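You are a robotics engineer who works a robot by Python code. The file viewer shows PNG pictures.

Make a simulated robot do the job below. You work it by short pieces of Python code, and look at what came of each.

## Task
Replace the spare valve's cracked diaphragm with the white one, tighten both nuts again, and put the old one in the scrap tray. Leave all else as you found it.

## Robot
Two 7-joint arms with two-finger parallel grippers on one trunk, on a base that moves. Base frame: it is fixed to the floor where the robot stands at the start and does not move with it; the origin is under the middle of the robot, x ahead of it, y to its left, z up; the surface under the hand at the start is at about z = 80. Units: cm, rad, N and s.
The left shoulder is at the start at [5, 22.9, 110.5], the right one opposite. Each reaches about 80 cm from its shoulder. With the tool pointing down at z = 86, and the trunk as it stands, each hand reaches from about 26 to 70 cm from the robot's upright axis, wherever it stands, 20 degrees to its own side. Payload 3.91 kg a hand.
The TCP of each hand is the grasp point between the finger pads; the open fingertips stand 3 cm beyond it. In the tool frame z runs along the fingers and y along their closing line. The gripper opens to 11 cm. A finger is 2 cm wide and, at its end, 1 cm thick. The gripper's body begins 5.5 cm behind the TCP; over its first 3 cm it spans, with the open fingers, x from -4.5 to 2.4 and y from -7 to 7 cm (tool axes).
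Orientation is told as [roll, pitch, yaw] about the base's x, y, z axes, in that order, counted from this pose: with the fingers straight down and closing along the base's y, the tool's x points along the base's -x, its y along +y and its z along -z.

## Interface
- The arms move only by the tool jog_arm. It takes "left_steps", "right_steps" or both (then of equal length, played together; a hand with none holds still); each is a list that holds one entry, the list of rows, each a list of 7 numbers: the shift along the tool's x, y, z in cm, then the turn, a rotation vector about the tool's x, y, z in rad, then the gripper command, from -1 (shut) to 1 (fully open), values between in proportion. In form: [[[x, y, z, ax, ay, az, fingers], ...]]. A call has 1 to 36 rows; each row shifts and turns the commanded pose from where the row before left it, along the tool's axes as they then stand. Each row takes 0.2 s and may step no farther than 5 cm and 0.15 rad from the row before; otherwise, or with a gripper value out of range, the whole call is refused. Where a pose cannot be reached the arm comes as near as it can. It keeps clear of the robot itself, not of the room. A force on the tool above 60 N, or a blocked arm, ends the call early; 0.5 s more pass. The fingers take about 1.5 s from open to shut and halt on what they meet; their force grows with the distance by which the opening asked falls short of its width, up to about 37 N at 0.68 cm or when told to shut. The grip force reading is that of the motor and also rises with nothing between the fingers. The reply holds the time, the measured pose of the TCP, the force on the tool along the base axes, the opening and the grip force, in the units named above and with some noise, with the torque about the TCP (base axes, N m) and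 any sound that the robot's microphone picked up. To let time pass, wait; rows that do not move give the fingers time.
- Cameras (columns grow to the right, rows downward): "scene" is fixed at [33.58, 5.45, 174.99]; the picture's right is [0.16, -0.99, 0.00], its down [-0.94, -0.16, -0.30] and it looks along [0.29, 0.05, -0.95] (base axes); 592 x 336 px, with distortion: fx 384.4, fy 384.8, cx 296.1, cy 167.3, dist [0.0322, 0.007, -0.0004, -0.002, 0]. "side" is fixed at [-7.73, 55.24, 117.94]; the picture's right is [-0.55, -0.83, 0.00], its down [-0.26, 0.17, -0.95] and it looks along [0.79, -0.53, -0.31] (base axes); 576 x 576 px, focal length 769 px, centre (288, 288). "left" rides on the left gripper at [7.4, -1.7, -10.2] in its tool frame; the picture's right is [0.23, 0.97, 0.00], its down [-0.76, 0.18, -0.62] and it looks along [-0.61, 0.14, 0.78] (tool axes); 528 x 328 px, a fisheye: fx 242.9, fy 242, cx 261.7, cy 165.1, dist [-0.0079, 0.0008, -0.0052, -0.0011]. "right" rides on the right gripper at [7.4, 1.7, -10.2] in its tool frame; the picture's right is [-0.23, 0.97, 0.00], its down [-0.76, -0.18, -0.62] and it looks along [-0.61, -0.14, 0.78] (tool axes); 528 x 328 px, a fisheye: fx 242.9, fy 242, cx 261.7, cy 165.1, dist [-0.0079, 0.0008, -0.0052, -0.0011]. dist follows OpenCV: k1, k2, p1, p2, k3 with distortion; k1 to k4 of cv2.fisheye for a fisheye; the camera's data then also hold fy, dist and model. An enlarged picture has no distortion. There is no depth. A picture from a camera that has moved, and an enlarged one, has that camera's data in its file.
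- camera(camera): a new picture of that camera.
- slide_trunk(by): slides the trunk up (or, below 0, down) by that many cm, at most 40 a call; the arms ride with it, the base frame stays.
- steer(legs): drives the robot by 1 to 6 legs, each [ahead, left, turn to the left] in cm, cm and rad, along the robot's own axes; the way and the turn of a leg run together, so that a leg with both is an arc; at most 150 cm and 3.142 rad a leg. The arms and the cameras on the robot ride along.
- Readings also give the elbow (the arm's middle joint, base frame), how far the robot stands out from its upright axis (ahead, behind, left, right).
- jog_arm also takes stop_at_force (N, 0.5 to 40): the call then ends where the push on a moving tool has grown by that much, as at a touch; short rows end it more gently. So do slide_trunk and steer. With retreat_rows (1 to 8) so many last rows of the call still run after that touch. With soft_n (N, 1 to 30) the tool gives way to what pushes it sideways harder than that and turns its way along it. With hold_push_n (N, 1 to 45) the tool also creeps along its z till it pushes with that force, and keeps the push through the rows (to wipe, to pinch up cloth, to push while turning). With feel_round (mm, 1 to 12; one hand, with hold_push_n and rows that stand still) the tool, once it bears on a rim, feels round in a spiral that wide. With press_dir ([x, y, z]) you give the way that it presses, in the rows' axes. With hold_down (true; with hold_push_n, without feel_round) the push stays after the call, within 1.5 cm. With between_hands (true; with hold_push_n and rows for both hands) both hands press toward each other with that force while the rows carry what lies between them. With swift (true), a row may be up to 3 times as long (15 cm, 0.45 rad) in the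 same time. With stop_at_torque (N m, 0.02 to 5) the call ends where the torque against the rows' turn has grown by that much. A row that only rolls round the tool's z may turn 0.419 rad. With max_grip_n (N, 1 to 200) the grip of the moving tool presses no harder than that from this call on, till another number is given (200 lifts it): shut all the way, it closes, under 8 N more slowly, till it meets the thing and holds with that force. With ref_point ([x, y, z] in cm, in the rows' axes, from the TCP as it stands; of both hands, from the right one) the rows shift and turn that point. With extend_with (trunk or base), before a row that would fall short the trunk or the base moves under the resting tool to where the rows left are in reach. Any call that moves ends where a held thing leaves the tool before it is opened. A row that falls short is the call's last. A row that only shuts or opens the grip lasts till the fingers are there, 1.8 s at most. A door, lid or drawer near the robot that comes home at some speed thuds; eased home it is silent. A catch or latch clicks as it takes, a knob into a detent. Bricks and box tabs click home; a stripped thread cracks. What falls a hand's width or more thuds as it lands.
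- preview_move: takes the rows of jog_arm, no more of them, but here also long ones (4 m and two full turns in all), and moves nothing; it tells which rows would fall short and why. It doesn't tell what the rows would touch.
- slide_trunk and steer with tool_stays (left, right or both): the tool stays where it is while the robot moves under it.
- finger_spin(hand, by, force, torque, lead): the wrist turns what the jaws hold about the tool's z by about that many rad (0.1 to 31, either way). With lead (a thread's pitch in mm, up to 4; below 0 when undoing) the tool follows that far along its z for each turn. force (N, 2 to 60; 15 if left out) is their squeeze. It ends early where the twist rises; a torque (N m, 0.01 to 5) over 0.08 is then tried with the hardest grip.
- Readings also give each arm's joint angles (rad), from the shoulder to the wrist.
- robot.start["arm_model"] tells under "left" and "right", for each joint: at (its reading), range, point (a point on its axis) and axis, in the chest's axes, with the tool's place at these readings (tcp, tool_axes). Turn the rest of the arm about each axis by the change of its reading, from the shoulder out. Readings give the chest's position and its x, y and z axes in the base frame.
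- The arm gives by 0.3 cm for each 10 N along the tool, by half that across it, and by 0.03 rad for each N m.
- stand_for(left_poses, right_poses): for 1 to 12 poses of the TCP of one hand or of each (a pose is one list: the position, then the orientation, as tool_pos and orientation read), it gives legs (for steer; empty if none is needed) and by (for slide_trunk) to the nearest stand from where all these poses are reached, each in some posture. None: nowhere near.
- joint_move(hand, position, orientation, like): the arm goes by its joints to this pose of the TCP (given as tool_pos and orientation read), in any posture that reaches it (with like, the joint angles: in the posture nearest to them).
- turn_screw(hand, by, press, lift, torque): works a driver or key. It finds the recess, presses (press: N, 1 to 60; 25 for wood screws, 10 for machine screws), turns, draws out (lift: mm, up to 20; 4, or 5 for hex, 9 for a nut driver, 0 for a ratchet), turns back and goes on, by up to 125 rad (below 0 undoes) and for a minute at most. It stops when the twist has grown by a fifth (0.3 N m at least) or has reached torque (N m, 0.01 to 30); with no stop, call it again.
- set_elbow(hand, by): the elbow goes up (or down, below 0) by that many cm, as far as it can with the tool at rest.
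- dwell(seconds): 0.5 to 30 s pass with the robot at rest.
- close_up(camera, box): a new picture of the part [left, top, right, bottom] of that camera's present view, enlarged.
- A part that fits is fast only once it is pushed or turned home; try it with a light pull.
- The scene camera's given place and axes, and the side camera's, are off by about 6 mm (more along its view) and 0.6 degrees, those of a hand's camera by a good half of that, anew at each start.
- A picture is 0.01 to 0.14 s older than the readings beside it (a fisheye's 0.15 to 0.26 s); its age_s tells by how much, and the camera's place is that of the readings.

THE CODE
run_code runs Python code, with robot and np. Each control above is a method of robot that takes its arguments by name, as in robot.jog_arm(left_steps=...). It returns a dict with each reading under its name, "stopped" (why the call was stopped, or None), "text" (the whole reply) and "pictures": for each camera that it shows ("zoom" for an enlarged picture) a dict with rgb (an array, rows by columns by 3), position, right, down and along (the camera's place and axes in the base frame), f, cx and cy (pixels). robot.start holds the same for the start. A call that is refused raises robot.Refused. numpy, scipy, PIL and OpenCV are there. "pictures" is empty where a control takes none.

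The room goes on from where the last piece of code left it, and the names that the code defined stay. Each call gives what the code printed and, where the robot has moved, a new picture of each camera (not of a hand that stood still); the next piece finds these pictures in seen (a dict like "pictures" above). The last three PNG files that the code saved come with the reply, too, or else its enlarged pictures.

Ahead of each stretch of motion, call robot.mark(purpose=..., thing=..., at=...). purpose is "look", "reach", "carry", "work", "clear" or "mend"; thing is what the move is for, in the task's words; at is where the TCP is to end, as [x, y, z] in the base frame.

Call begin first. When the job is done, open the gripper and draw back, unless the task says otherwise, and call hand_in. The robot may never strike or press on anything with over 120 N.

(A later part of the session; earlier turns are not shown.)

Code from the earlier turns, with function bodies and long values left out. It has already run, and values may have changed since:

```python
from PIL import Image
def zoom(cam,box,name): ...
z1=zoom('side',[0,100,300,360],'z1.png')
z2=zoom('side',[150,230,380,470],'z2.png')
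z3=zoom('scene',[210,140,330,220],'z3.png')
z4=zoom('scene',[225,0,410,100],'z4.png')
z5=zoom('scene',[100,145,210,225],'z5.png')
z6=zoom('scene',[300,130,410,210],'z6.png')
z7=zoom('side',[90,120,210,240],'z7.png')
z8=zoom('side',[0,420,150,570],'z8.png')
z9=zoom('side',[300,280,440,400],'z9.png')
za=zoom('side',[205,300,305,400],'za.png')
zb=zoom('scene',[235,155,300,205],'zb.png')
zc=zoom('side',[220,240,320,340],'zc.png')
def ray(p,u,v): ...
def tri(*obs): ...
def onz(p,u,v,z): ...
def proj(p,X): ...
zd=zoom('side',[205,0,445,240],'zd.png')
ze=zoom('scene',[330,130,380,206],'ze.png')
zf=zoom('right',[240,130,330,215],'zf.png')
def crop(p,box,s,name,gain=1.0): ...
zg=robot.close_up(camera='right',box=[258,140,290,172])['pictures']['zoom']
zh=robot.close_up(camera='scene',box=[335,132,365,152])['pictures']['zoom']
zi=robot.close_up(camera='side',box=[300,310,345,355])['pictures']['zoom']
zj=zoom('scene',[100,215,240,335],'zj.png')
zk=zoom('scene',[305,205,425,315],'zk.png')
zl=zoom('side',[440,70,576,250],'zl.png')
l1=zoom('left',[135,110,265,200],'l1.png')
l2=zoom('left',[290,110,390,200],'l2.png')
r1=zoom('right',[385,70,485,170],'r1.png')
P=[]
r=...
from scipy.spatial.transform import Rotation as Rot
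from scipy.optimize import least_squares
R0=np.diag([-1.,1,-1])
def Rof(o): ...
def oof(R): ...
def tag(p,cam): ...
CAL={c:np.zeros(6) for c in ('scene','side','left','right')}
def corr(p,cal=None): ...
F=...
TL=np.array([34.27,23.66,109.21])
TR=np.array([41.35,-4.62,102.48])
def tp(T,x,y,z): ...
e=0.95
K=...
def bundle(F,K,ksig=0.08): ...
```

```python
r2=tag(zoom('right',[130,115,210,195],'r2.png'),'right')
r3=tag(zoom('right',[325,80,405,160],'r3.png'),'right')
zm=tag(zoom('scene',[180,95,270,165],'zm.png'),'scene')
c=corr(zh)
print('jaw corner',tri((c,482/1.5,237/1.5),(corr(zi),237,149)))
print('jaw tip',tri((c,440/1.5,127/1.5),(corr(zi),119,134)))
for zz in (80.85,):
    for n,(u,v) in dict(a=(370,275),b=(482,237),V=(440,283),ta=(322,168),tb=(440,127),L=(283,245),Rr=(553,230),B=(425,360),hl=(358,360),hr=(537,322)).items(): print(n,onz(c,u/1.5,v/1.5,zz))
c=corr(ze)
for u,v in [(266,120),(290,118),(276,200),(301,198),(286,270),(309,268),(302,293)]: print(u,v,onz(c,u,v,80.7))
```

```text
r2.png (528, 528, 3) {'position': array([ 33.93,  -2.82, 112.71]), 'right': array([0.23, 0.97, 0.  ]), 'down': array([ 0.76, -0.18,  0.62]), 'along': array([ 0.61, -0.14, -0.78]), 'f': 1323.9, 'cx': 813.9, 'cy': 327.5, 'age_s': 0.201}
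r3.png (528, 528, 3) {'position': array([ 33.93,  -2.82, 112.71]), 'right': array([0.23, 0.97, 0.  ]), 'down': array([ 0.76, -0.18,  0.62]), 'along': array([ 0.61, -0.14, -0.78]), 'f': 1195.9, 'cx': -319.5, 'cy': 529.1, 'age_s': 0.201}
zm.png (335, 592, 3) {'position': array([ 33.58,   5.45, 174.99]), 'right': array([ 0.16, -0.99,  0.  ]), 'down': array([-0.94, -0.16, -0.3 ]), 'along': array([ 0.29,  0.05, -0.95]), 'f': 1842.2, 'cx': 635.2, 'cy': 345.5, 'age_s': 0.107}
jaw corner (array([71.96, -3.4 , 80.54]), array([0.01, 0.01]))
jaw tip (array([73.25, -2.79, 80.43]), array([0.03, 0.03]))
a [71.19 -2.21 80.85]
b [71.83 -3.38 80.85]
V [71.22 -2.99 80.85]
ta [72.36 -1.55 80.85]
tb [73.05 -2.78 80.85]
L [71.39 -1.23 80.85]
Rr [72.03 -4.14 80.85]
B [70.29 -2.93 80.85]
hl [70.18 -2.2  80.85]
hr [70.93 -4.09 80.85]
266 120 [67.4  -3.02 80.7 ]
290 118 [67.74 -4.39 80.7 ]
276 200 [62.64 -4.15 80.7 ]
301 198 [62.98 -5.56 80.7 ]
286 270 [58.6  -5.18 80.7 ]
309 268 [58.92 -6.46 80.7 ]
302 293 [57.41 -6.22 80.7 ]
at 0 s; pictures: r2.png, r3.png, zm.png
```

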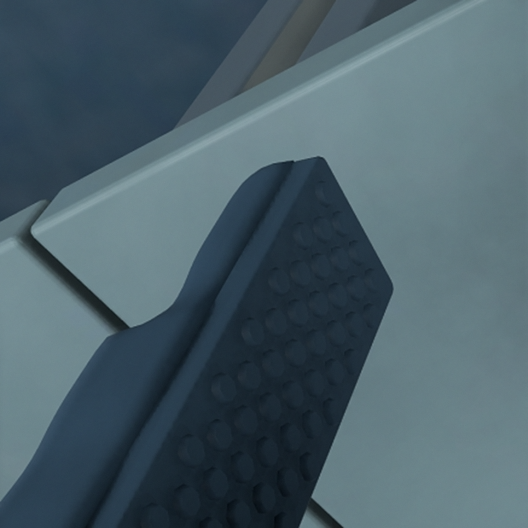

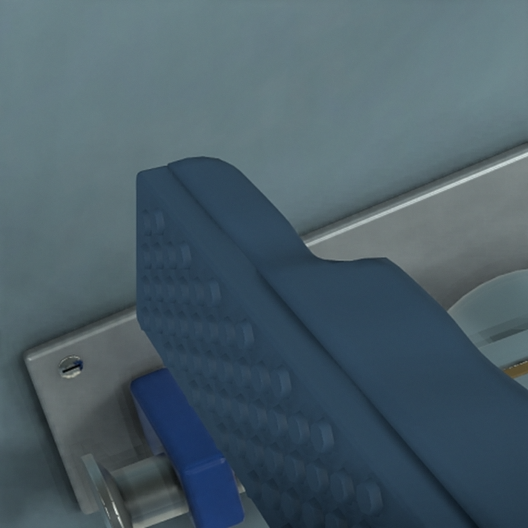

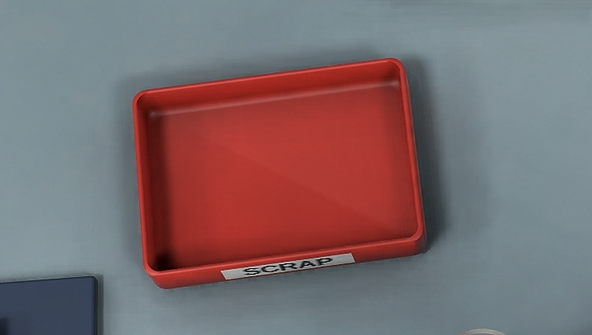

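```python
F['bNR'].append((r3,71,367))
F['jawc']=[(zh,482/1.5,237/1.5),(zi,237,149)]
F['jawt']=[(zh,440/1.5,127/1.5),(zi,119,131)]
K2=[k for i,k in enumerate(K) if i not in (7,10)]+[(r2,322,156,tp(TR,e,-5.52,2.97)),(r2,394,289,tp(TR,-e,-5.52,2.97)),(r3,136,172,tp(TR,e,5.52,2.97)),(r3,137,322,tp(TR,-e,5.52,2.97))]
PT=bundle(F,K2)
for p,u,v,X in K2[-8:]: print(p['cam'],proj(corr(p),X)-[u,v])
c=corr(zm)
for u,v in [(134,93),(402,58),(423,238),(146,276)]: print('tray',onz(c,u,v,82.6))
c=corr(z5)
for u,v in [(166,50),(411,32),(409,286),(152,305)]: print('mat',onz(c,u,v,80.7))
for u,v in [(245,76),(245,121),(312,71),(312,116)]: print('rail',onz(c,u,v,81.8))
for u,v in [(190,189),(356,177),(355,259),(187,272),(209,229),(333,219)]: print('white',onz(c,u,v,82.12))
sc=corr(tag(robot.start['pictures']['scene'],'scene'))
for u,v in [(100,272),(250,258),(440,243),(243,93),(396,83)]: print('edge/card',onz(sc,u,v,80.1))
AM=robot.start['arm_model']
def fk(hand,q,chest=np.array([0,0,110.5]),full=False):
    m=AM[hand];R=np.eye(3);t=np.zeros(3);pts=[]
    for i in range(7):
        a=np.array(m['axis'][i]);p=np.array(m['point'][i])
        pts.append(R@p+t+chest)
        Ri=Rot.from_rotvec(a/np.linalg.norm(a)*(q[i]-m['at'][i])).as_matrix()
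        t=t+R@(p-Ri@p);R=R@Ri
    P=R@np.array(m['tcp'])+t+chest;Rt=R@np.array(m['tool_axes']).T
    return (P,Rt,np.array(pts)) if full else (P,Rt)
for h in('left','right'):
    m=AM[h];p=np.array(m['point']);print(h,np.linalg.norm(p[3]-p[1]),np.linalg.norm(p[5]-p[3]),np.linalg.norm(p[5]-m['tcp']))
```

```text
scene [0.07 0.39 0.53] [-0.29 -0.22 -0.4 ]
side [ 0.01 -0.04  0.53] [ 0.09 -0.32  0.19]
left [0.28 0.36 0.4 ] [-0.21  0.06  0.41]
right [-0.13  0.02  0.18] [-0.02 -0.11 -0.53]
studL [54.58 19.13 89.44] [0.12 0.07 0.12] [[1.0, 1.3], [-0.4, -0.5], [-0.3, 3.5], [1.6, 1.5]]
studR [56.18 12.18 89.56] [0.13 0.08 0.12] [[0.8, 0.2], [-0.2, -0.4], [0.9, 0.9]]
bNL [50.35 25.48 80.56] [0.13 0.09 0.16] [[-0.1, 0.2], [0.4, 0.4], [-0.0, 0.5], [0.1, -0.1]]
bNR [55.36  4.54 80.69] [0.13 0.08 0.15] [[-0.9, -0.1], [0.1, -0.7], [-0.4, -0.6], [-0.0, 1.2], [-0.8, -0.9]]
bFL [55.39 26.7  80.53] [0.15 0.1  0.18] [[-0.2, -0.1], [0.2, 0.2]]
mNR [47.05 36.37 80.68] [0.13 0.11 0.17] [[-0.1, -0.1], [0.1, -0.3], [0.1, -0.5]]
mNL [43.88 49.51 80.73] [0.16 0.24 0.35] [[0.8, -0.3], [0.5, -0.1]]
wHR [49.52 40.25 82.18] [0.13 0.12 0.17] [[-0.2, -0.1], [0.4, 0.2], [-0.0, -0.2]]
wNR [47.45 38.46 82.09] [0.12 0.11 0.16] [[0.1, 0.0], [-0.2, -0.3], [-0.0, -0.1]]
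wFR [52.23 39.64 82.14] [0.14 0.13 0.18] [[0.0, -0.0], [-0.5, -0.4], [-0.2, -0.3]]
wB [48.67 43.73 83.34] [0.15 0.14 0.17] [[0.2, 0.1], [-0.4, -0.3]]
ring [57.38 -6.21 80.99] [0.15 0.1  0.16] [[0.4, 0.2], [0.1, -0.1], [-0.5, -0.2], [0.6, 0.3]]
cap [55.51 15.64 97.34] [0.12 0.08 0.09] [[-0.4, -0.1], [0.6, 0.7]]
fNL [51.9  19.7  88.59] [0.11 0.07 0.11] [[-1.0, -0.3], [-0.2, 1.3], [-2.9, -0.9], [-0.4, 0.2]]
fFL [56.73 20.84 88.56] [0.13 0.08 0.13] [[0.1, 0.0], [-0.2, -0.2]]
fNR [54.12 10.43 88.61] [0.12 0.08 0.12] [[-0.4, -0.2], [0.2, 0.1], [-0.3, -1.0]]
jawc [71.97 -3.42 80.51] [0.22 0.11 0.2 ] [[0.5, 0.6], [-0.5, -0.1]]
jawt [73.24 -2.8  80.44] [0.23 0.11 0.2 ] [[-0.6, -0.8], [0.6, 0.1]]
left [3.22 3.62]
left [ 2.46 -0.53]
left [-1.86  0.75]
left [1.22 0.44]
right [ 1.67 -0.62]
right [ 0.3  -3.69]
right [-1.49  3.41]
right [-2.33 -1.52]
tray [72.03 39.   82.6 ]
tray [76.4  24.97 82.6 ]
tray [66.2  21.82 82.6 ]
tray [61.8  35.86 82.6 ]
mat [58.49 53.68 80.7 ]
mat [61.99 39.14 80.7 ]
mat [46.58 35.41 80.7 ]
mat [43.14 49.95 80.7 ]
rail [57.34 47.93 81.8 ]
rail [54.6  47.16 81.8 ]
rail [58.28 44.03 81.8 ]
rail [55.53 43.29 81.8 ]
white [49.98 49.07 82.12]
white [52.21 39.62 82.12]
white [47.43 38.43 82.12]
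white [45.17 47.83 82.12]
white [47.83 47.29 82.12]
white [49.54 40.3  82.12]
edge/card [30.31 51.07 80.1 ]
edge/card [38.69 17.16 80.1 ]
edge/card [ 49.36 -27.47  80.1 ]
edge/card [81.55 27.48 80.1 ]
edge/card [ 91.17 -13.57  80.1 ]
left 31.06711927424234 30.067524008471334 19.000005263157167
right 31.06602806925919 30.071764165076846 19.0
at 0 s; pictures: none, as the robot has not moved
```

```python
zn=tag(robot.close_up(camera='scene',box=[155,220,230,290])['pictures']['zoom'],'scene')
crop(zn,(100,0,500,335),2.2,'zn.png',2)
print(zn['f'],zn['cx'],zn['cy'])
```

```text
1846.5 790.2 -251.5
at 0 s; pictures: zn.png
```

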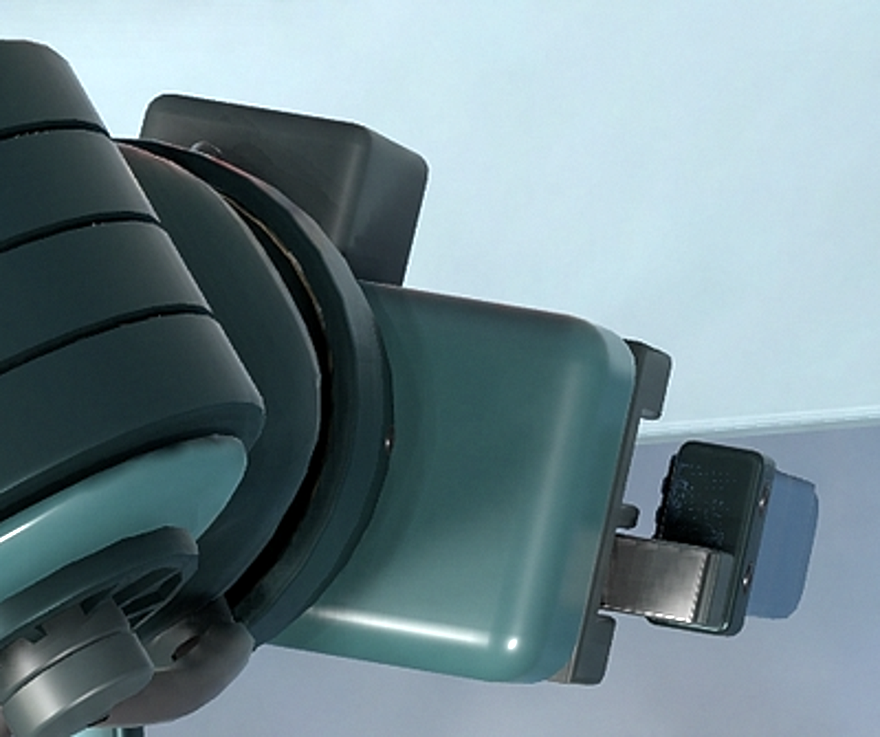

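```python
def onplane(p,u,v,n,d):
    o,r=ray(p,u,v);n=np.array(n,float);return o+r*(d-n@o)/(n@r)
c=corr(zn)
def uv(u,v): return 100+u/2.2,v/2.2
for hw in (1.3,1.4,1.5,1.6):
    print(hw,[onplane(c,*uv(u,v),[0,1,0],TL[1]+s*hw)-TL for (u,v,s) in [(155,93,1),(366,124,-1),(431,160,-1)]])
for n,(u,v),y in [('green top',(592,318),-7),('rail top',(640,340),-7),('rail bot',(670,355),-7),('tip',(818,485),-6.5)]:
    print(n,onplane(c,*uv(u,v),[0,1,0],TL[1]+y)-TL)
c=corr(zd)
for n,(u,v),y in [('rail bot far',(85,205),7),('rail bot near',(178,216),7),('rail top near',(178,139),7),('green top',(178,15),7),('step',(115,440),6.9),('mount bot',(112,262),7.0),('mount bot far',(53,257),7.0)]:
    print(n,onplane(c,u,v,[0,1,0],TL[1]+y)-TL)
```

```text
1.3 [array([4.42, 1.3 , 9.53]), array([ 4.57, -1.3 ,  8.36]), array([ 4.55, -1.3 ,  4.78])]
1.4 [array([4.45, 1.4 , 9.24]), array([ 4.54, -1.4 ,  8.7 ]), array([ 4.52, -1.4 ,  5.13])]
1.5 [array([4.47, 1.5 , 8.96]), array([ 4.5 , -1.5 ,  9.03]), array([ 4.48, -1.5 ,  5.49])]
1.6 [array([4.5 , 1.6 , 8.67]), array([ 4.47, -1.6 ,  9.36]), array([ 4.45, -1.6 ,  5.84])]
green top [ 1.96 -7.   16.89]
rail top [ 1.96 -7.   14.15]
rail bot [ 1.94 -7.   12.26]
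tip [ 1.12 -6.5  -3.39]
rail bot far [-0.22  7.    5.64]
rail bot near [-4.48  7.    5.62]
rail top near [-4.48  7.    7.34]
green top [-4.47  7.   10.02]
step [-1.4   6.9  -0.14]
mount bot [-1.5   7.    4.34]
mount bot far [1.46 7.   4.23]
at 0 s; pictures: none, as the robot has not moved
```

```python
PH=np.radians(13.5)
N=np.array([np.cos(PH),np.sin(PH),0]);A=np.array([-np.sin(PH),np.cos(PH),0]);Z=np.array([0,0,1.])
VC=(PT['studL']+PT['studR'])/2;VC[2]=88.59
print('VC',VC)
c=corr(zc);o=c['position'];d=(VC-o)*[1,1,0];d/=np.linalg.norm(d);s=np.cross(d,Z)
for n,(u,v) in dict(capL=(201,80),capR=(304,80),captop=(252,57),cylTopL=(121,157),cylTopR=(385,157),bandL=(121,260),bandR=(386,260),cylBotL=(127,398),cylBotR=(384,398),neckL=(151,460),neckR=(362,460),topL=(138,138),topR=(368,138)).items():
    X=onplane(c,u,v,d,d@VC);print(n,round((X-VC)@s,2),round(X[2]-88.59,2))
c=corr(za)
for n,(u,v) in dict(top=(251,297),dia_top=(252,340),dia_bot=(253,359),body_bot=(255,420)).items():
    X=onplane(c,u,v,d,d@PT['fNL']);print(n,round(X[2]-88.59,2))
def yawR(yaw,tilt=0): # tilt>0: top of the tool leans toward the tool's -x
    return Rot.from_euler('z',yaw).as_matrix()@R0@Rot.from_rotvec([0,tilt,0]).as_matrix()
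def P6(P,R): return [float(x) for x in np.r_[P,oof(R)]]
dg=np.radians
sL,sR=PT['studL'],PT['studR']
lp=[P6(np.r_[sL[:2],92],yawR(PH+dg(90+k))) for k in(-30,30)]+[P6([48.7,43.8,84],yawR(PH+dg(90))),P6([56.4,45.6,84],yawR(PH+dg(90))),P6([67,29.8,85],yawR(PH+dg(90))),P6(np.r_[VC[:2],90],yawR(PH+dg(90)))]
rp=[P6(np.r_[sR[:2],92],yawR(PH+dg(-90+k))) for k in(-30,30)]+[P6([60.7,-5.4,83],yawR(PH)),P6([43,19.4,92],yawR(dg(-1.5))),P6([46.3,11.2,92],yawR(dg(43.5)))]
print(robot.stand_for(left_poses=lp,right_poses=rp)['text'])
```

```text
VC [55.38 15.66 88.59]
capL -0.93 8.37
capR 0.85 8.36
captop -0.05 8.78
cylTopL -2.34 6.99
cylTopR 2.26 6.97
bandL -2.36 5.1
bandR 2.29 5.08
cylBotL -2.29 2.53
cylBotR 2.26 2.5
neckL -1.88 1.35
neckR 1.88 1.33
topL -2.04 7.33
topR 1.96 7.31
top -0.0
dia_top -0.79
dia_bot -1.14
body_bot -2.26
legs: [[15.0, 7.5, 0.0]]
by: 0.0
at 0 s; pictures: scene, side
```

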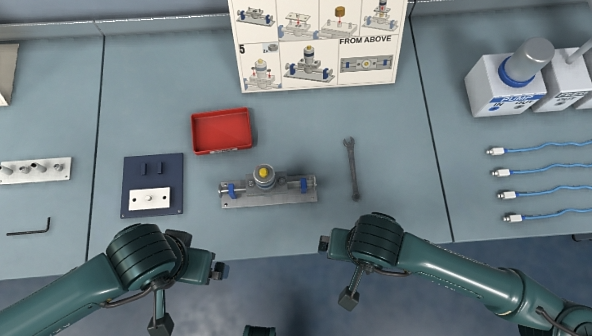

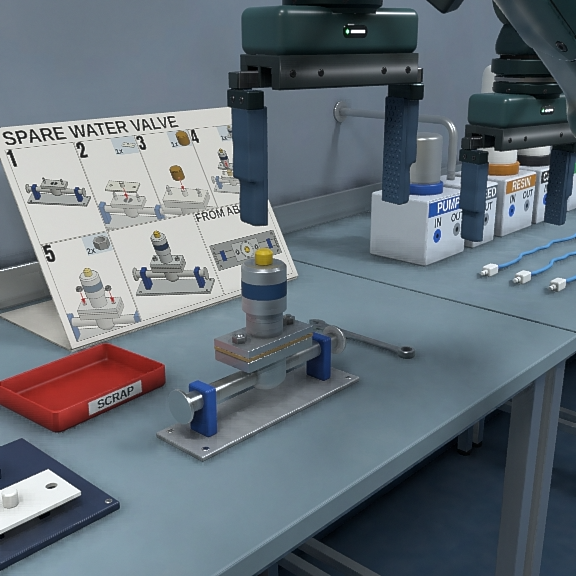

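```python
LOG=[]
S=robot.start
def upd(r,show=True):
    global S
    S=r;LOG.append({k:v for k,v in r.items() if k!='pictures'})
    if show: print(r['text'])
    return r
robot.mark(purpose='reach',thing='wrench',at=[51.5,9.8,102.5])
upd(robot.steer(legs=[[10.8,3.2,0.236]]))
```

```text
t: 1.5
left_tool_pos: [38.12, 35.43, 109.18]
left_orientation: [-0.003, -0.001, 0.234]
left_force: [0.3, -0.3, 0.7]
left_torque: [0.03, -0.01, 0.01]
left_grip_width: 11.01
left_grip_force: 0.0
left_joint angles: [-0.279, 2.34, 0.646, 2.084, -0.813, 1.41, -2.328]
left_elbow: [12.42, 50.2, 131.54]
right_tool_pos: [51.59, 9.52, 102.51]
right_orientation: [0.0, 0.0, 0.234]
right_force: [-0.2, -1.1, 0.3]
right_torque: [0.02, 0.0, 0.03]
right_grip_width: 11.01
right_grip_force: 0.1
right_joint angles: [1.693, 0.393, -1.368, 1.751, -1.412, 1.794, -1.754]
right_elbow: [51.3, -19.99, 114.51]
trunk travel left (down, up): [-32.5, 17.8]
robot x, y, heading: [9.91, 4.57, 0.236]
stands out: [45.9, 29.5, 51.7, 38.9]
chest position: [10.29, 4.52, 110.48]
chest axes: [[0.9724, 0.2332, -0.0002], [-0.2332, 0.9724, -0.0003], [0.0001, 0.0003, 1.0]]
at 2 s; pictures: scene, right, left, side
```

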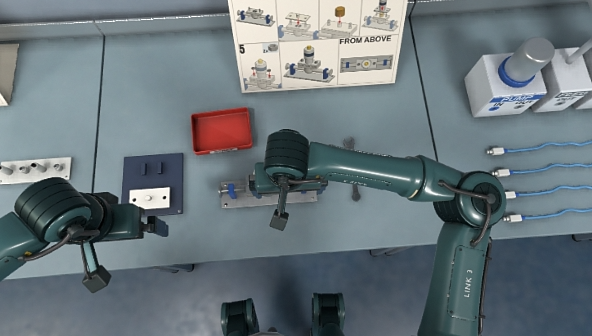

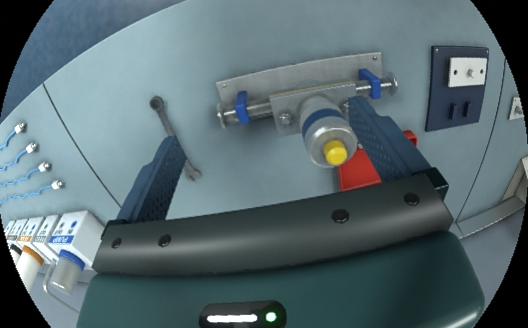

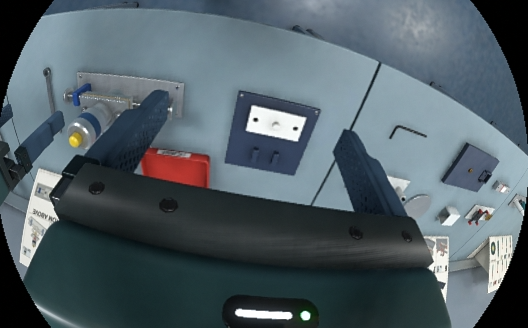

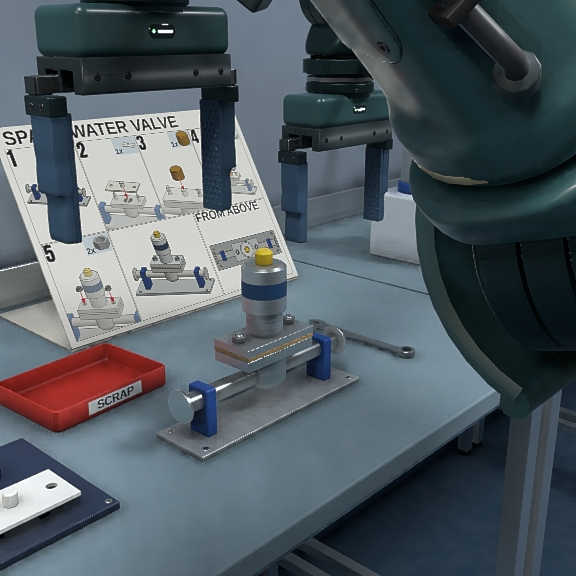

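```python
def zoom(cam,box,name=None,gain=1.0):
    p=robot.close_up(camera=cam,box=[int(round(b)) for b in box])['pictures']['zoom'];p['cam']=cam
    if name:
        if gain!=1: crop(p,(0,0,p['rgb'].shape[1],p['rgb'].shape[0]),1,name,gain)
        else: Image.fromarray(p['rgb']).save(name)
    return p
r4=zoom('right',[265,75,365,175],'r4.png',2)
r5=zoom('right',[130,85,230,185],'r5.png',2)
l3=zoom('left',[222,85,326,185],'l3.png')
print(r4['position'],l3['position'])
```

```text
[ 43.99   9.57 112.69] [ 31.26  32.09 119.49]
at 2 s; pictures: r4.png, r5.png, l3.png
```

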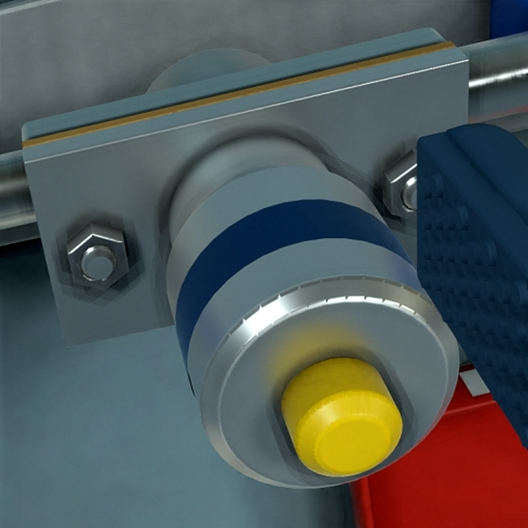

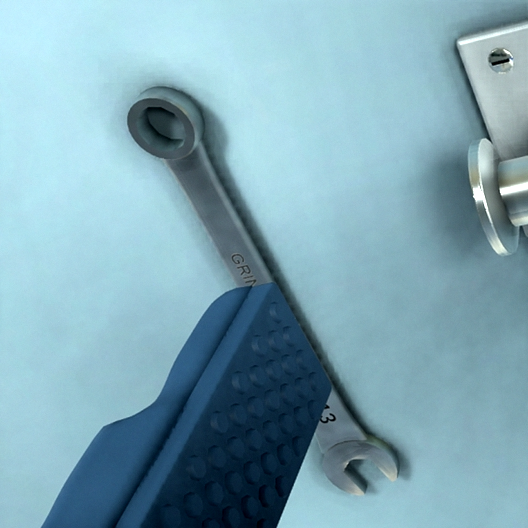

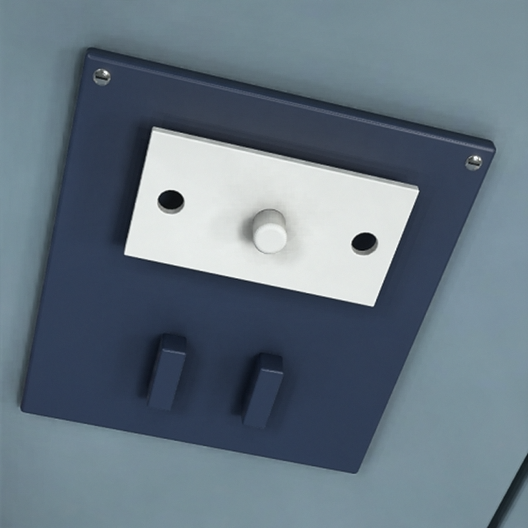

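```python
r6=zoom('right',[205,40,395,140],'r6.png',2)
r7=zoom('right',[410,35,505,135],'r7.png',2)
l4=zoom('left',[35,55,190,160],'l4.png')
```

```text
at 2 s; pictures: r6.png, r7.png, l4.png
```

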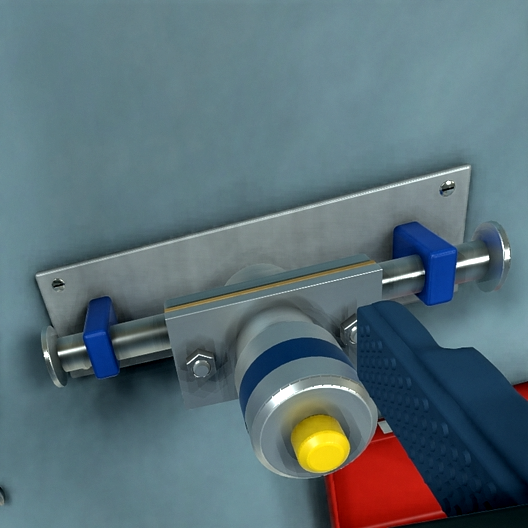

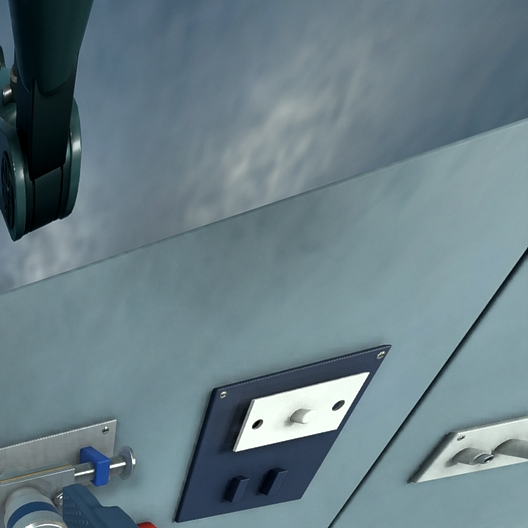

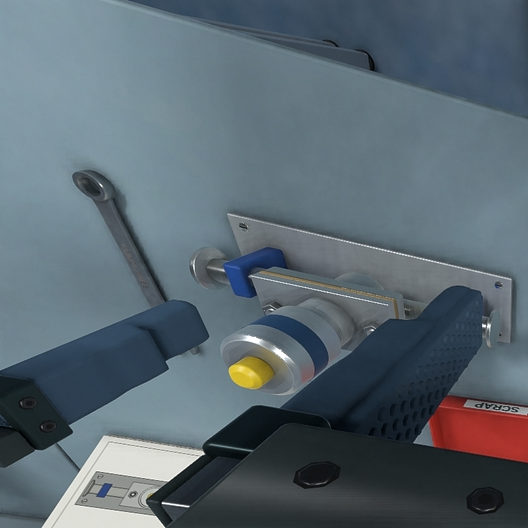

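```python
F['studR']+=[(r4,98,266)]
F['fNR']+=[(r4,24,161),(l4,249,277)]
F['fNL']+=[(r4,469,60)]
F['cap']+=[(r4,350,443),(l4,246,376)]
F['ring']+=[(r5,161,128),(l4,88,185)]
F['bNR']+=[(r5,501,61),(r6,58,285),(l4,243,227)]
F['bNL']+=[(r6,448,188),(l4,499,285),(r7,106,429)]
F['mNR']+=[(l3,101,76),(r7,223,395)]
F['mNL']+=[(l3,474,162),(r7,380,355)]
F['wHR']+=[(l3,171,202),(r7,257,424)]
F['wHL']=[(l3,364,244),(z5,209,229),(r7,338,405)]
F['wNR']+=[(l3,153,129),(r7,254,401)]
F['wFR']+=[(l3,125,255),(r7,235,452)]
F['wNL']=[(l3,419,189),(z5,187,272),(r7,370,373)]
F['wFL']=[(l3,373,306),(z5,190,189),(r7,337,429)]
F['wB']+=[(l3,269,238)]
def skey(p): return (p['cam'],)+tuple(np.round(p['position'],3))
STAND={}
def corr(p,cal=None,st=None):
    c=(cal or CAL)[p['cam']]+(STAND if st is None else st).get(skey(p),np.zeros(6))
    R=np.array([p['right'],p['down'],p['along']],float)
    u,_,vt=np.linalg.svd(R);R=u@vt
    q=dict(p); q['position']=np.array(p['position'])+R.T@c[:3]
    q['right'],q['down'],q['along']=Rot.from_rotvec(c[3:]).as_matrix()@R
    return q
def camtool(hand):
    s=-1 if hand=='left' else 1
    p=robot.start['pictures'][hand];R=np.array([p['right'],p['down'],p['along']],float)@R0
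    u,_,vt=np.linalg.svd(R);R=u@vt
    return dict(position=np.array([7.4,1.7*s,-10.2]),right=R[0],down=R[1],along=R[2])
CT={h:camtool(h) for h in('left','right')}
def intool(p,cal=None):
    q=dict(p);q.update(CT[p['cam']]);return corr(q,cal,{})
KT=[(l1,148,14,[e,-5.52,2.97]),(l1,151,130,[-e,-5.52,2.97]),(l2,266,145,[e,5.52,2.97]),(l2,204,258,[-e,5.52,2.97]),(r2,322,156,[e,-5.52,2.97]),(r2,394,289,[-e,-5.52,2.97]),(r3,136,172,[e,5.52,2.97]),(r3,137,322,[-e,5.52,2.97])]
KW=[k for k in K2 if k[0]['cam']=='side']
def bundle(F,KW,KT,verbose=True):
    global STAND
    names=list(F);cams=list(CAL)
    keys=sorted({skey(p) for n in names for p,u,v in F[n] if p['cam'] in('left','right')})
    n0=24+6*len(keys)
    x0=np.r_[np.concatenate([CAL[c] for c in cams]),np.concatenate([STAND.get(k,np.zeros(6)) for k in keys]),np.concatenate([tri(*[(corr(p),u,v) for p,u,v in F[n]])[0] for n in names])]
    def res(x):
        cal={c:x[6*i:6*i+6] for i,c in enumerate(cams)};st={k:x[24+6*i:30+6*i] for i,k in enumerate(keys)};r=[];cache={}
        def cc(p):
            if id(p) not in cache: cache[id(p)]=corr(p,cal,st)
            return cache[id(p)]
        for c in cams:
            s=0.6 if c in('scene','side') else 0.33
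            r+=list(cal[c][:3]/(s*np.array([.7,.7,1.3])))+list(cal[c][3:]/np.radians(s*0.7))
        for k in keys: r+=list(st[k][:3]/0.06)+list(st[k][3:]/0.0012)
        for i,n in enumerate(names):
            X=x[n0+3*i:n0+3+3*i]
            for p,u,v in F[n]: r+=list((proj(cc(p),X)-[u,v])/1.2)
        for p,u,v,X in KW:
            d=np.linalg.norm(X-p['position']); r+=list((proj(cc(p),X)-[u,v])/(0.09*p['f']/d))
        for p,u,v,X in KT: r+=list((proj(intool(p,cal),X)-[u,v])/(0.04*p['f']/15))
        return np.array(r)
    s=least_squares(res,x0,loss='soft_l1',x_scale='jac',max_nfev=30)
    for i,c in enumerate(cams): CAL[c]=s.x[6*i:6*i+6]; print(c,CAL[c][:3],np.degrees(CAL[c][3:]))
    STAND={k:s.x[24+6*i:30+6*i] for i,k in enumerate(keys)}
    for k in keys: print(k[0],STAND[k][:3],STAND[k][3:]*1000)
    sd=np.sqrt(np.diag(np.linalg.inv(s.jac.T@s.jac)))
    PT={n:s.x[n0+3*i:n0+3+3*i] for i,n in enumerate(names)}
    for i,n in enumerate(names):
        if verbose: print(n,PT[n],sd[n0+3*i:n0+3+3*i],[round(float(np.linalg.norm(proj(corr(p),PT[n])-[u,v])),1) for p,u,v in F[n]])
    return PT
PT=bundle(F,KW,KT)
```

```text
scene [-0.06  0.7   0.42] [-0.53 -0.26 -0.44]
side [0.03 0.01 0.3 ] [ 0.06 -0.24  0.07]
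left [0.27 0.34 0.55] [-0.09 -0.13  0.4 ]
right [-0.01  0.05  0.15] [-0.21  0.01 -0.48]
left [-0.04  0.   -0.12] [-0.03  0.38  0.23]
left [-0.04 -0.03 -0.  ] [-0.4  -0.03  0.14]
right [ 0.01  0.09 -0.01] [ 0.54 -0.25 -0.64]
right [-0.02 -0.03 -0.05] [-0.74  0.29  0.47]
studL [54.63 19.22 89.44] [0.1  0.06 0.1 ] [1.5, 0.5, 3.4, 2.2]
studR [56.26 12.25 89.54] [0.1  0.05 0.1 ] [0.8, 1.2, 0.9, 1.2]
bNL [50.42 25.6  80.53] [0.11 0.07 0.13] [0.2, 0.7, 0.4, 0.2, 0.3, 0.4, 1.1]
bNR [55.44  4.63 80.64] [0.12 0.07 0.13] [1.2, 0.6, 1.1, 1.3, 0.7, 0.8, 0.3, 0.5]
bFL [55.5  26.82 80.49] [0.14 0.08 0.15] [0.2, 0.3]
mNR [47.15 36.5  80.62] [0.11 0.08 0.14] [0.2, 0.5, 0.3, 0.6, 0.3]
mNL [44.01 49.78 80.52] [0.12 0.15 0.21] [0.5, 0.4, 0.2, 0.5]
wHR [49.62 40.4  82.14] [0.12 0.09 0.14] [0.3, 0.3, 0.2, 0.6, 0.5]
wNR [47.51 38.62 82.07] [0.11 0.09 0.14] [0.1, 0.8, 0.8, 1.8, 0.8]
wFR [52.32 39.81 82.12] [0.12 0.1  0.14] [0.4, 1.0, 0.2, 1.8, 0.4]
wB [48.79 43.87 83.29] [0.12 0.1  0.14] [0.6, 0.7, 0.7]
ring [57.43 -6.15 80.95] [0.13 0.09 0.13] [1.0, 0.5, 0.5, 0.6, 0.3, 1.1]
cap [55.47 15.75 97.36] [0.08 0.05 0.08] [1.1, 2.2, 1.0, 5.3]
fNL [51.98 19.81 88.58] [0.09 0.05 0.09] [3.0, 0.5, 2.6, 0.6, 1.0]
fFL [56.79 20.94 88.56] [0.11 0.06 0.1 ] [0.1, 0.2]
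fNR [54.17 10.52 88.61] [0.09 0.05 0.09] [1.3, 0.2, 1.3, 0.5, 2.3]
jawc [72.1  -3.37 80.47] [0.2  0.1  0.17] [0.7, 0.4]
jawt [73.38 -2.75 80.4 ] [0.2  0.1  0.17] [1.2, 0.7]
wHL [47.94 47.39 82.16] [0.13 0.14 0.21] [0.5, 0.6, 0.8]
wNL [45.24 47.96 82.13] [0.12 0.14 0.21] [0.5, 0.3, 1.0]
wFL [50.07 49.12 82.17] [0.13 0.15 0.21] [0.5, 0.9, 0.2]
at 2 s; pictures: none, as the robot has not moved
```

```python
from scipy.interpolate import BSpline
def g_of(w): return float(np.clip(w/5.5-1,-1,1))
CMD={}
def meas(h,r=None):
    r=r or S
    return np.array(r[h+'_tool_pos'],float),Rof(r[h+'_orientation'])
GR={'left':1.0,'right':1.0}
for h in('left','right'): CMD[h]=meas(h)
def rows_from(P,R,poses,grips):
    rows=[]
    for (P1,R1),g in zip(poses,grips):
        rows.append([float(x) for x in np.r_[R.T@(P1-P),Rot.from_matrix(R.T@R1).as_rotvec(),g]]);P,R=P1,R1
    return rows
def curve(P0,R0_,pts,R1,v=4.0,w=0.14,rspan=(0,1),n=None,ease=True):
    C=np.array([P0]+[np.array(p,float) for p in pts]);k=min(len(C)-1,2)
    t=np.r_[[0]*k,np.linspace(0,1,len(C)-k+1),[1]*k];u=np.linspace(0,1,400);X=BSpline(t,C,k)(u)
    L=np.r_[0,np.cumsum(np.linalg.norm(np.diff(X,axis=0),axis=1))]
    rv=R1 if np.ndim(R1)==1 else Rot.from_matrix(R1@R0_.T).as_rotvec()
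    ang=np.linalg.norm(rv);fr=L/L[-1] if L[-1]>1e-6 else u
    rf=np.clip((fr-rspan[0])/(rspan[1]-rspan[0]),0,1)
    cost=np.r_[0,np.cumsum(np.maximum(np.diff(L)/v,np.diff(rf)*ang/w))]
    for m in range(n or 1,200):
        wts=np.ones(m)
        if ease and m>=4: wts[0]=0.5;wts[-1]=0.35;wts[-2]=0.75
        if cost[-1]/wts.sum()<=1.0: break
    s=np.cumsum(wts)/wts.sum()*cost[-1];out=[]
    for si in s:
        P=np.array([np.interp(si,cost,X[:,j]) for j in range(3)]);f=np.interp(si,cost,rf)
        out.append((P,Rot.from_rotvec(rv*f).as_matrix()@R0_))
    out[-1]=(C[-1],Rot.from_rotvec(rv).as_matrix()@R0_)
    return out
def brief(r,hands):
    s='t %.1f stopped %s'%(r['t'],r['stopped'])
    for h in hands:
        s+='\n %s pos %s ori(deg) %s F %s T %s w %s gf %s | cmd err %s'%(h,np.array(r[h+'_tool_pos']),np.degrees(r[h+'_orientation']),r[h+'_force'],r[h+'_torque'],r[h+'_grip_width'],r[h+'_grip_force'],np.array(r[h+'_tool_pos'])-CMD[h][0])
    print(s)
def play(plans,show=True,preview=False,**kw):
    # plans: hand -> (poses, grips)
    n=max(len(p[0]) for p in plans.values());args={};ends={}
    for h,(poses,gr) in plans.items():
        gr=[GR[h]]*len(poses) if gr is None else ([gr]*len(poses) if np.isscalar(gr) else list(gr))
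        poses=list(poses)+[poses[-1]]*(n-len(poses));gr=gr+[gr[-1]]*(n-len(gr))
        args[h+'_steps']=[rows_from(*CMD[h],poses,gr)];ends[h]=(poses[-1],gr[-1])
    if preview:
        print(n,'rows:',robot.preview_move(**args)['text']);return
    r=upd(robot.jog_arm(**args,**kw),False)
    for h in plans:
        GR[h]=ends[h][1]
        CMD[h]=ends[h][0] if not r['stopped'] else meas(h)
    if show=='full': print(r['text'])
    elif show: brief(r,plans)
    return r
def go(h,pts,R1=None,grip=None,v=4.0,w=0.14,rspan=(0,1),n=None,ease=True,**kw):
    P,R=CMD[h]
    return play({h:(curve(P,R,pts,R if R1 is None else R1,v,w,rspan,n,ease),grip)},**kw)
def mark(p,t,at): robot.mark(purpose=p,thing=t,at=[round(float(x),1) for x in at])
WYAW=dg(13.6);WD=np.array([np.cos(WYAW),np.sin(WYAW),0])
WG=np.r_[PT['ring'][:2],0]+3.6*WD
print(WG)
pts=[[57,-4,101],WG+[0,0,93],WG+[0,0,85.2]]
go('right',pts,yawR(WYAW),g_of(3.2),preview=True)
mark('reach','wrench',WG+[0,0,83.2])
go('right',pts,yawR(WYAW),g_of(3.2),show='full')
```

```text
[60.93 -5.31  0.  ]
9 rows: every row is in reach
t: 3.8
left_tool_pos: [38.15, 35.44, 109.2]
left_orientation: [-0.001, -0.001, 0.234]
left_force: [0.8, -0.1, 0.5]
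left_torque: [0.03, 0.03, -0.01]
left_grip_width: 11.01
left_grip_force: 0.1
left_joint angles: [-0.281, 2.339, 0.642, 2.089, -0.817, 1.405, -2.327]
left_elbow: [12.46, 50.33, 131.76]
right_tool_pos: [61.01, -5.25, 85.1]
right_orientation: [0.002, -0.002, 0.234]
right_force: [0.7, 0.7, -0.8]
right_torque: [-0.01, -0.04, 0.0]
right_grip_width: 3.25
right_grip_force: 0.1
right_joint angles: [1.403, 0.812, -1.552, 1.738, -1.702, 1.485, -2.211]
right_elbow: [47.25, -31.95, 106.82]
right joints allow a turn about the tool's z of: [5.236, -0.698]
trunk travel left (down, up): [-32.5, 17.8]
robot x, y, heading: [9.96, 4.59, 0.236]
stands out: [51.7, 29.5, 51.7, 50.3]
chest position: [10.35, 4.52, 110.77]
chest axes: [[0.9723, 0.2336, 0.0], [-0.2336, 0.9723, 0.0], [0.0, 0.0, 1.0]]
at 4 s; pictures: scene, right, side
```

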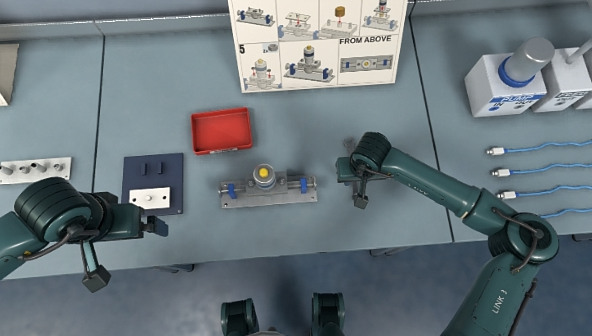

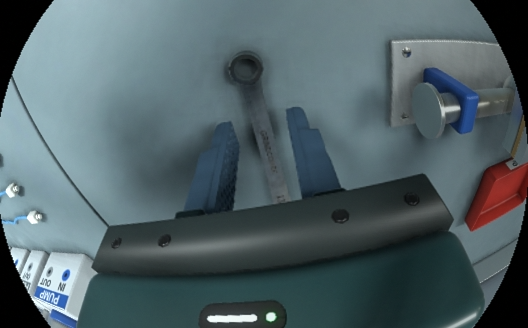

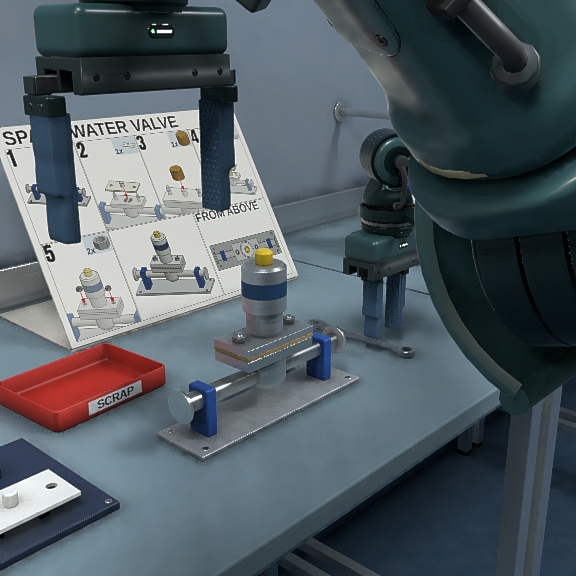

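```python
r8=zoom('right',[195,40,345,200],'r8.png',2)
s1=zoom('side',[340,280,430,370],'s1.png',2)
r9=zoom('right',[380,30,490,140],'r9.png',2)
print(proj(corr(r8),PT['ring']),proj(corr(s1),PT['ring']),proj(corr(r9),PT['bNR']))
P,R=meas('right')
for x,y in[(-1,2.6),(1,2.6),(1,1.6),(1,-1.6),(1,-2.6)]: print(x,y,proj(corr(s1),CMD['right'][0]+R@[x*.95,y,3]),proj(intool(r8),[x*.95,y,3]))
```

```text
[176.03 127.37] [425.33 439.99] [ 93.95 260.26]
-1 2.6 [156.75 356.24] [362.2  326.37]
1 2.6 [235.61 381.57] [350.49 245.56]
1 1.6 [266.54 367.47] [300.79 256.55]
1 -1.6 [362.53 323.71] [148.16 290.31]
1 -2.6 [391.63 310.44] [102.36 300.44]
at 4 s; pictures: r8.png, s1.png, r9.png
```

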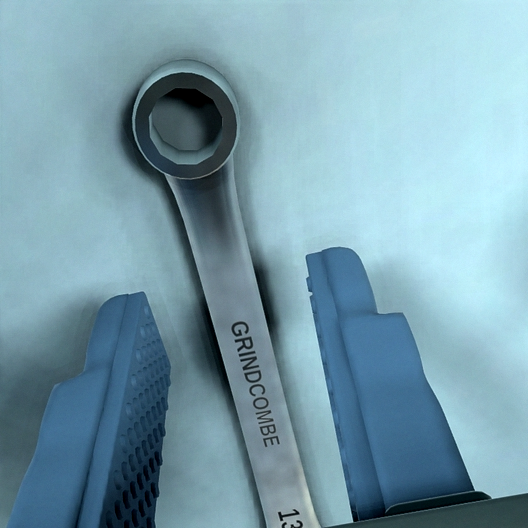

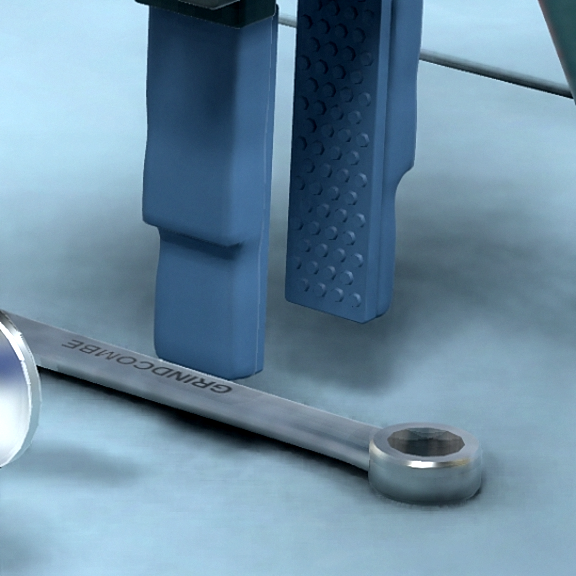

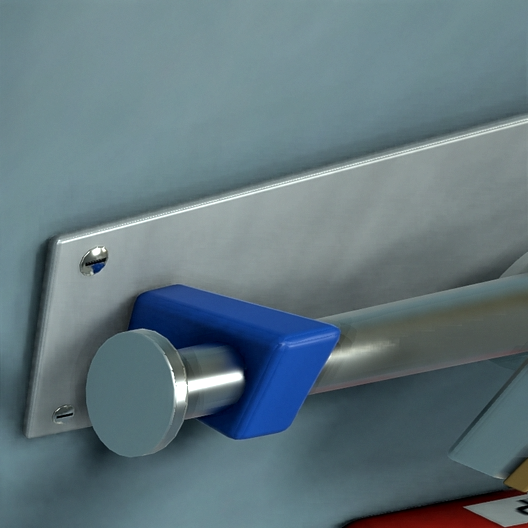

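```python
c=intool(r8)
ring=onz(c,186,125,4.22);print(ring)
for (u1,v1,u2,v2) in [(185,250,243,235),(213,360,273,345),(262,520,310,500)]:
    a,b=onz(c,u1,v1,4.6),onz(c,u2,v2,4.6);print(a,b,(a+b)/2)
print(r8['position'],CMD['right'][0]+CMD['right'][1]@CT['right']['position'],meas('right')[0]+meas('right')[1]@CT['right']['position'])
```

```text
[ 3.6  -0.1   4.22]
[ 0.94 -0.89  4.6 ] [0.98 0.44 4.6 ] [ 0.96 -0.22  4.6 ]
[-2.04 -1.02  4.6 ] [-1.96  0.52  4.6 ] [-2.   -0.25  4.6 ]
[-7.92 -1.02  4.6 ] [-7.43  0.52  4.6 ] [-7.68 -0.25  4.6 ]
[53.26 -5.09 95.41] [53.34 -5.39 95.4 ] [53.4  -5.34 95.29]
at 4 s; pictures: none, as the robot has not moved
```

```python
P,R=CMD['right']
Pg=P+R@[0,-0.17,0]
r=play({'right':([(Pg-[0,0,0.9],R),(Pg-[0,0,1.6],R)]+[(Pg-[0,0,1.6+0.15*k],R) for k in range(1,7)],None)},stop_at_force=3,show='full')
```

```text
t: 6.2
left_tool_pos: [38.14, 35.44, 109.19]
left_orientation: [-0.001, -0.001, 0.234]
left_force: [0.5, 0.1, 0.3]
left_torque: [0.04, -0.01, 0.03]
left_grip_width: 11.01
left_grip_force: 0.1
left_joint angles: [-0.281, 2.339, 0.642, 2.089, -0.817, 1.407, -2.327]
left_elbow: [12.46, 50.33, 131.76]
right_tool_pos: [61.01, -5.33, 82.89]
right_orientation: [0.002, -0.002, 0.233]
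right_force: [-0.3, -0.5, 0.3]
right_torque: [0.02, 0.04, -0.04]
right_grip_width: 3.25
right_grip_force: 0.1
right_joint angles: [1.365, 0.806, -1.567, 1.717, -1.735, 1.445, -2.22]
right_elbow: [47.38, -31.8, 105.92]
right joints allow a turn about the tool's z of: [5.236, -0.698]
trunk travel left (down, up): [-32.7, 17.6]
robot x, y, heading: [9.96, 4.59, 0.236]
stands out: [51.8, 29.5, 51.7, 50.1]
chest position: [10.35, 4.52, 110.77]
chest axes: [[0.9723, 0.2336, 0.0001], [-0.2336, 0.9723, 0.0], [-0.0001, 0.0, 1.0]]
stopped in row 8 (right hand): the force on the tool changed by as much as was asked; the commanded pose now lies on the row's line, as far along as the tool got
at 6 s; pictures: scene, right, side
```

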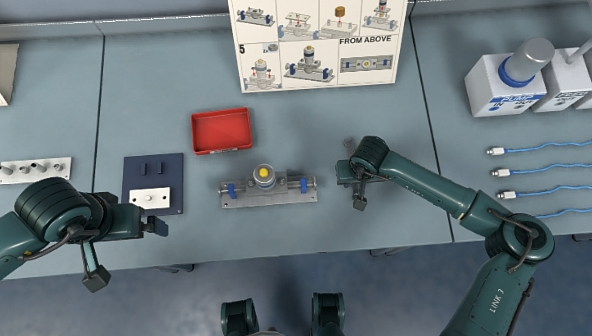

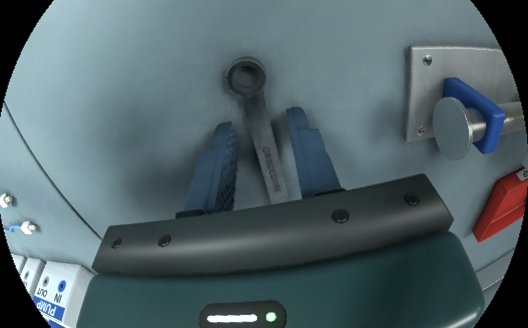

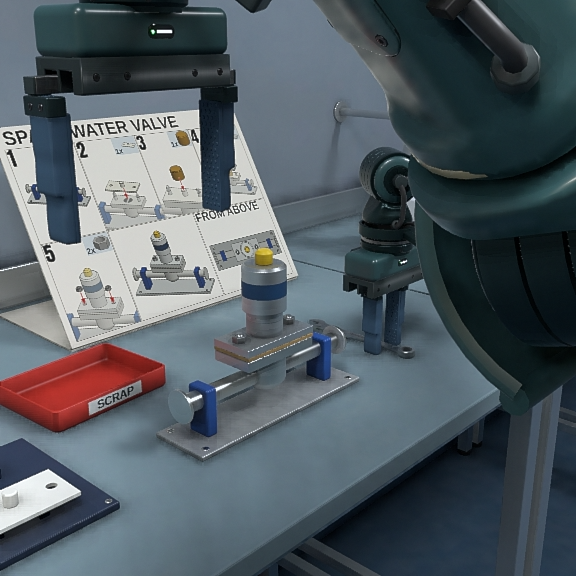

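```python
CMD['right']=(np.r_[Pg[:2],82.99],R)
zp0=zoom('side',[300,290,420,380])
Pw=CMD['right'][0]+[0,0,0.05]
r=play({'right':([(Pw,R)]*4,[g_of(3.2),-1,-1,-1])})
r10=zoom('right',[195,40,345,200],'r10.png',2)
s2=zoom('side',[300,290,420,380],'s2.png',2)
```

```text
t 7.4 stopped None
 right pos [61.02 -5.35 82.88] ori(deg) [ 0.11 -0.11 13.35] F [0.5, -0.5, 0.3] T [-0.05, -0.02, -0.03] w 1.2 gf 37.0 | cmd err [ 0.05  0.12 -0.16]
at 7 s; pictures: scene, right, side, r10.png, s2.png
```

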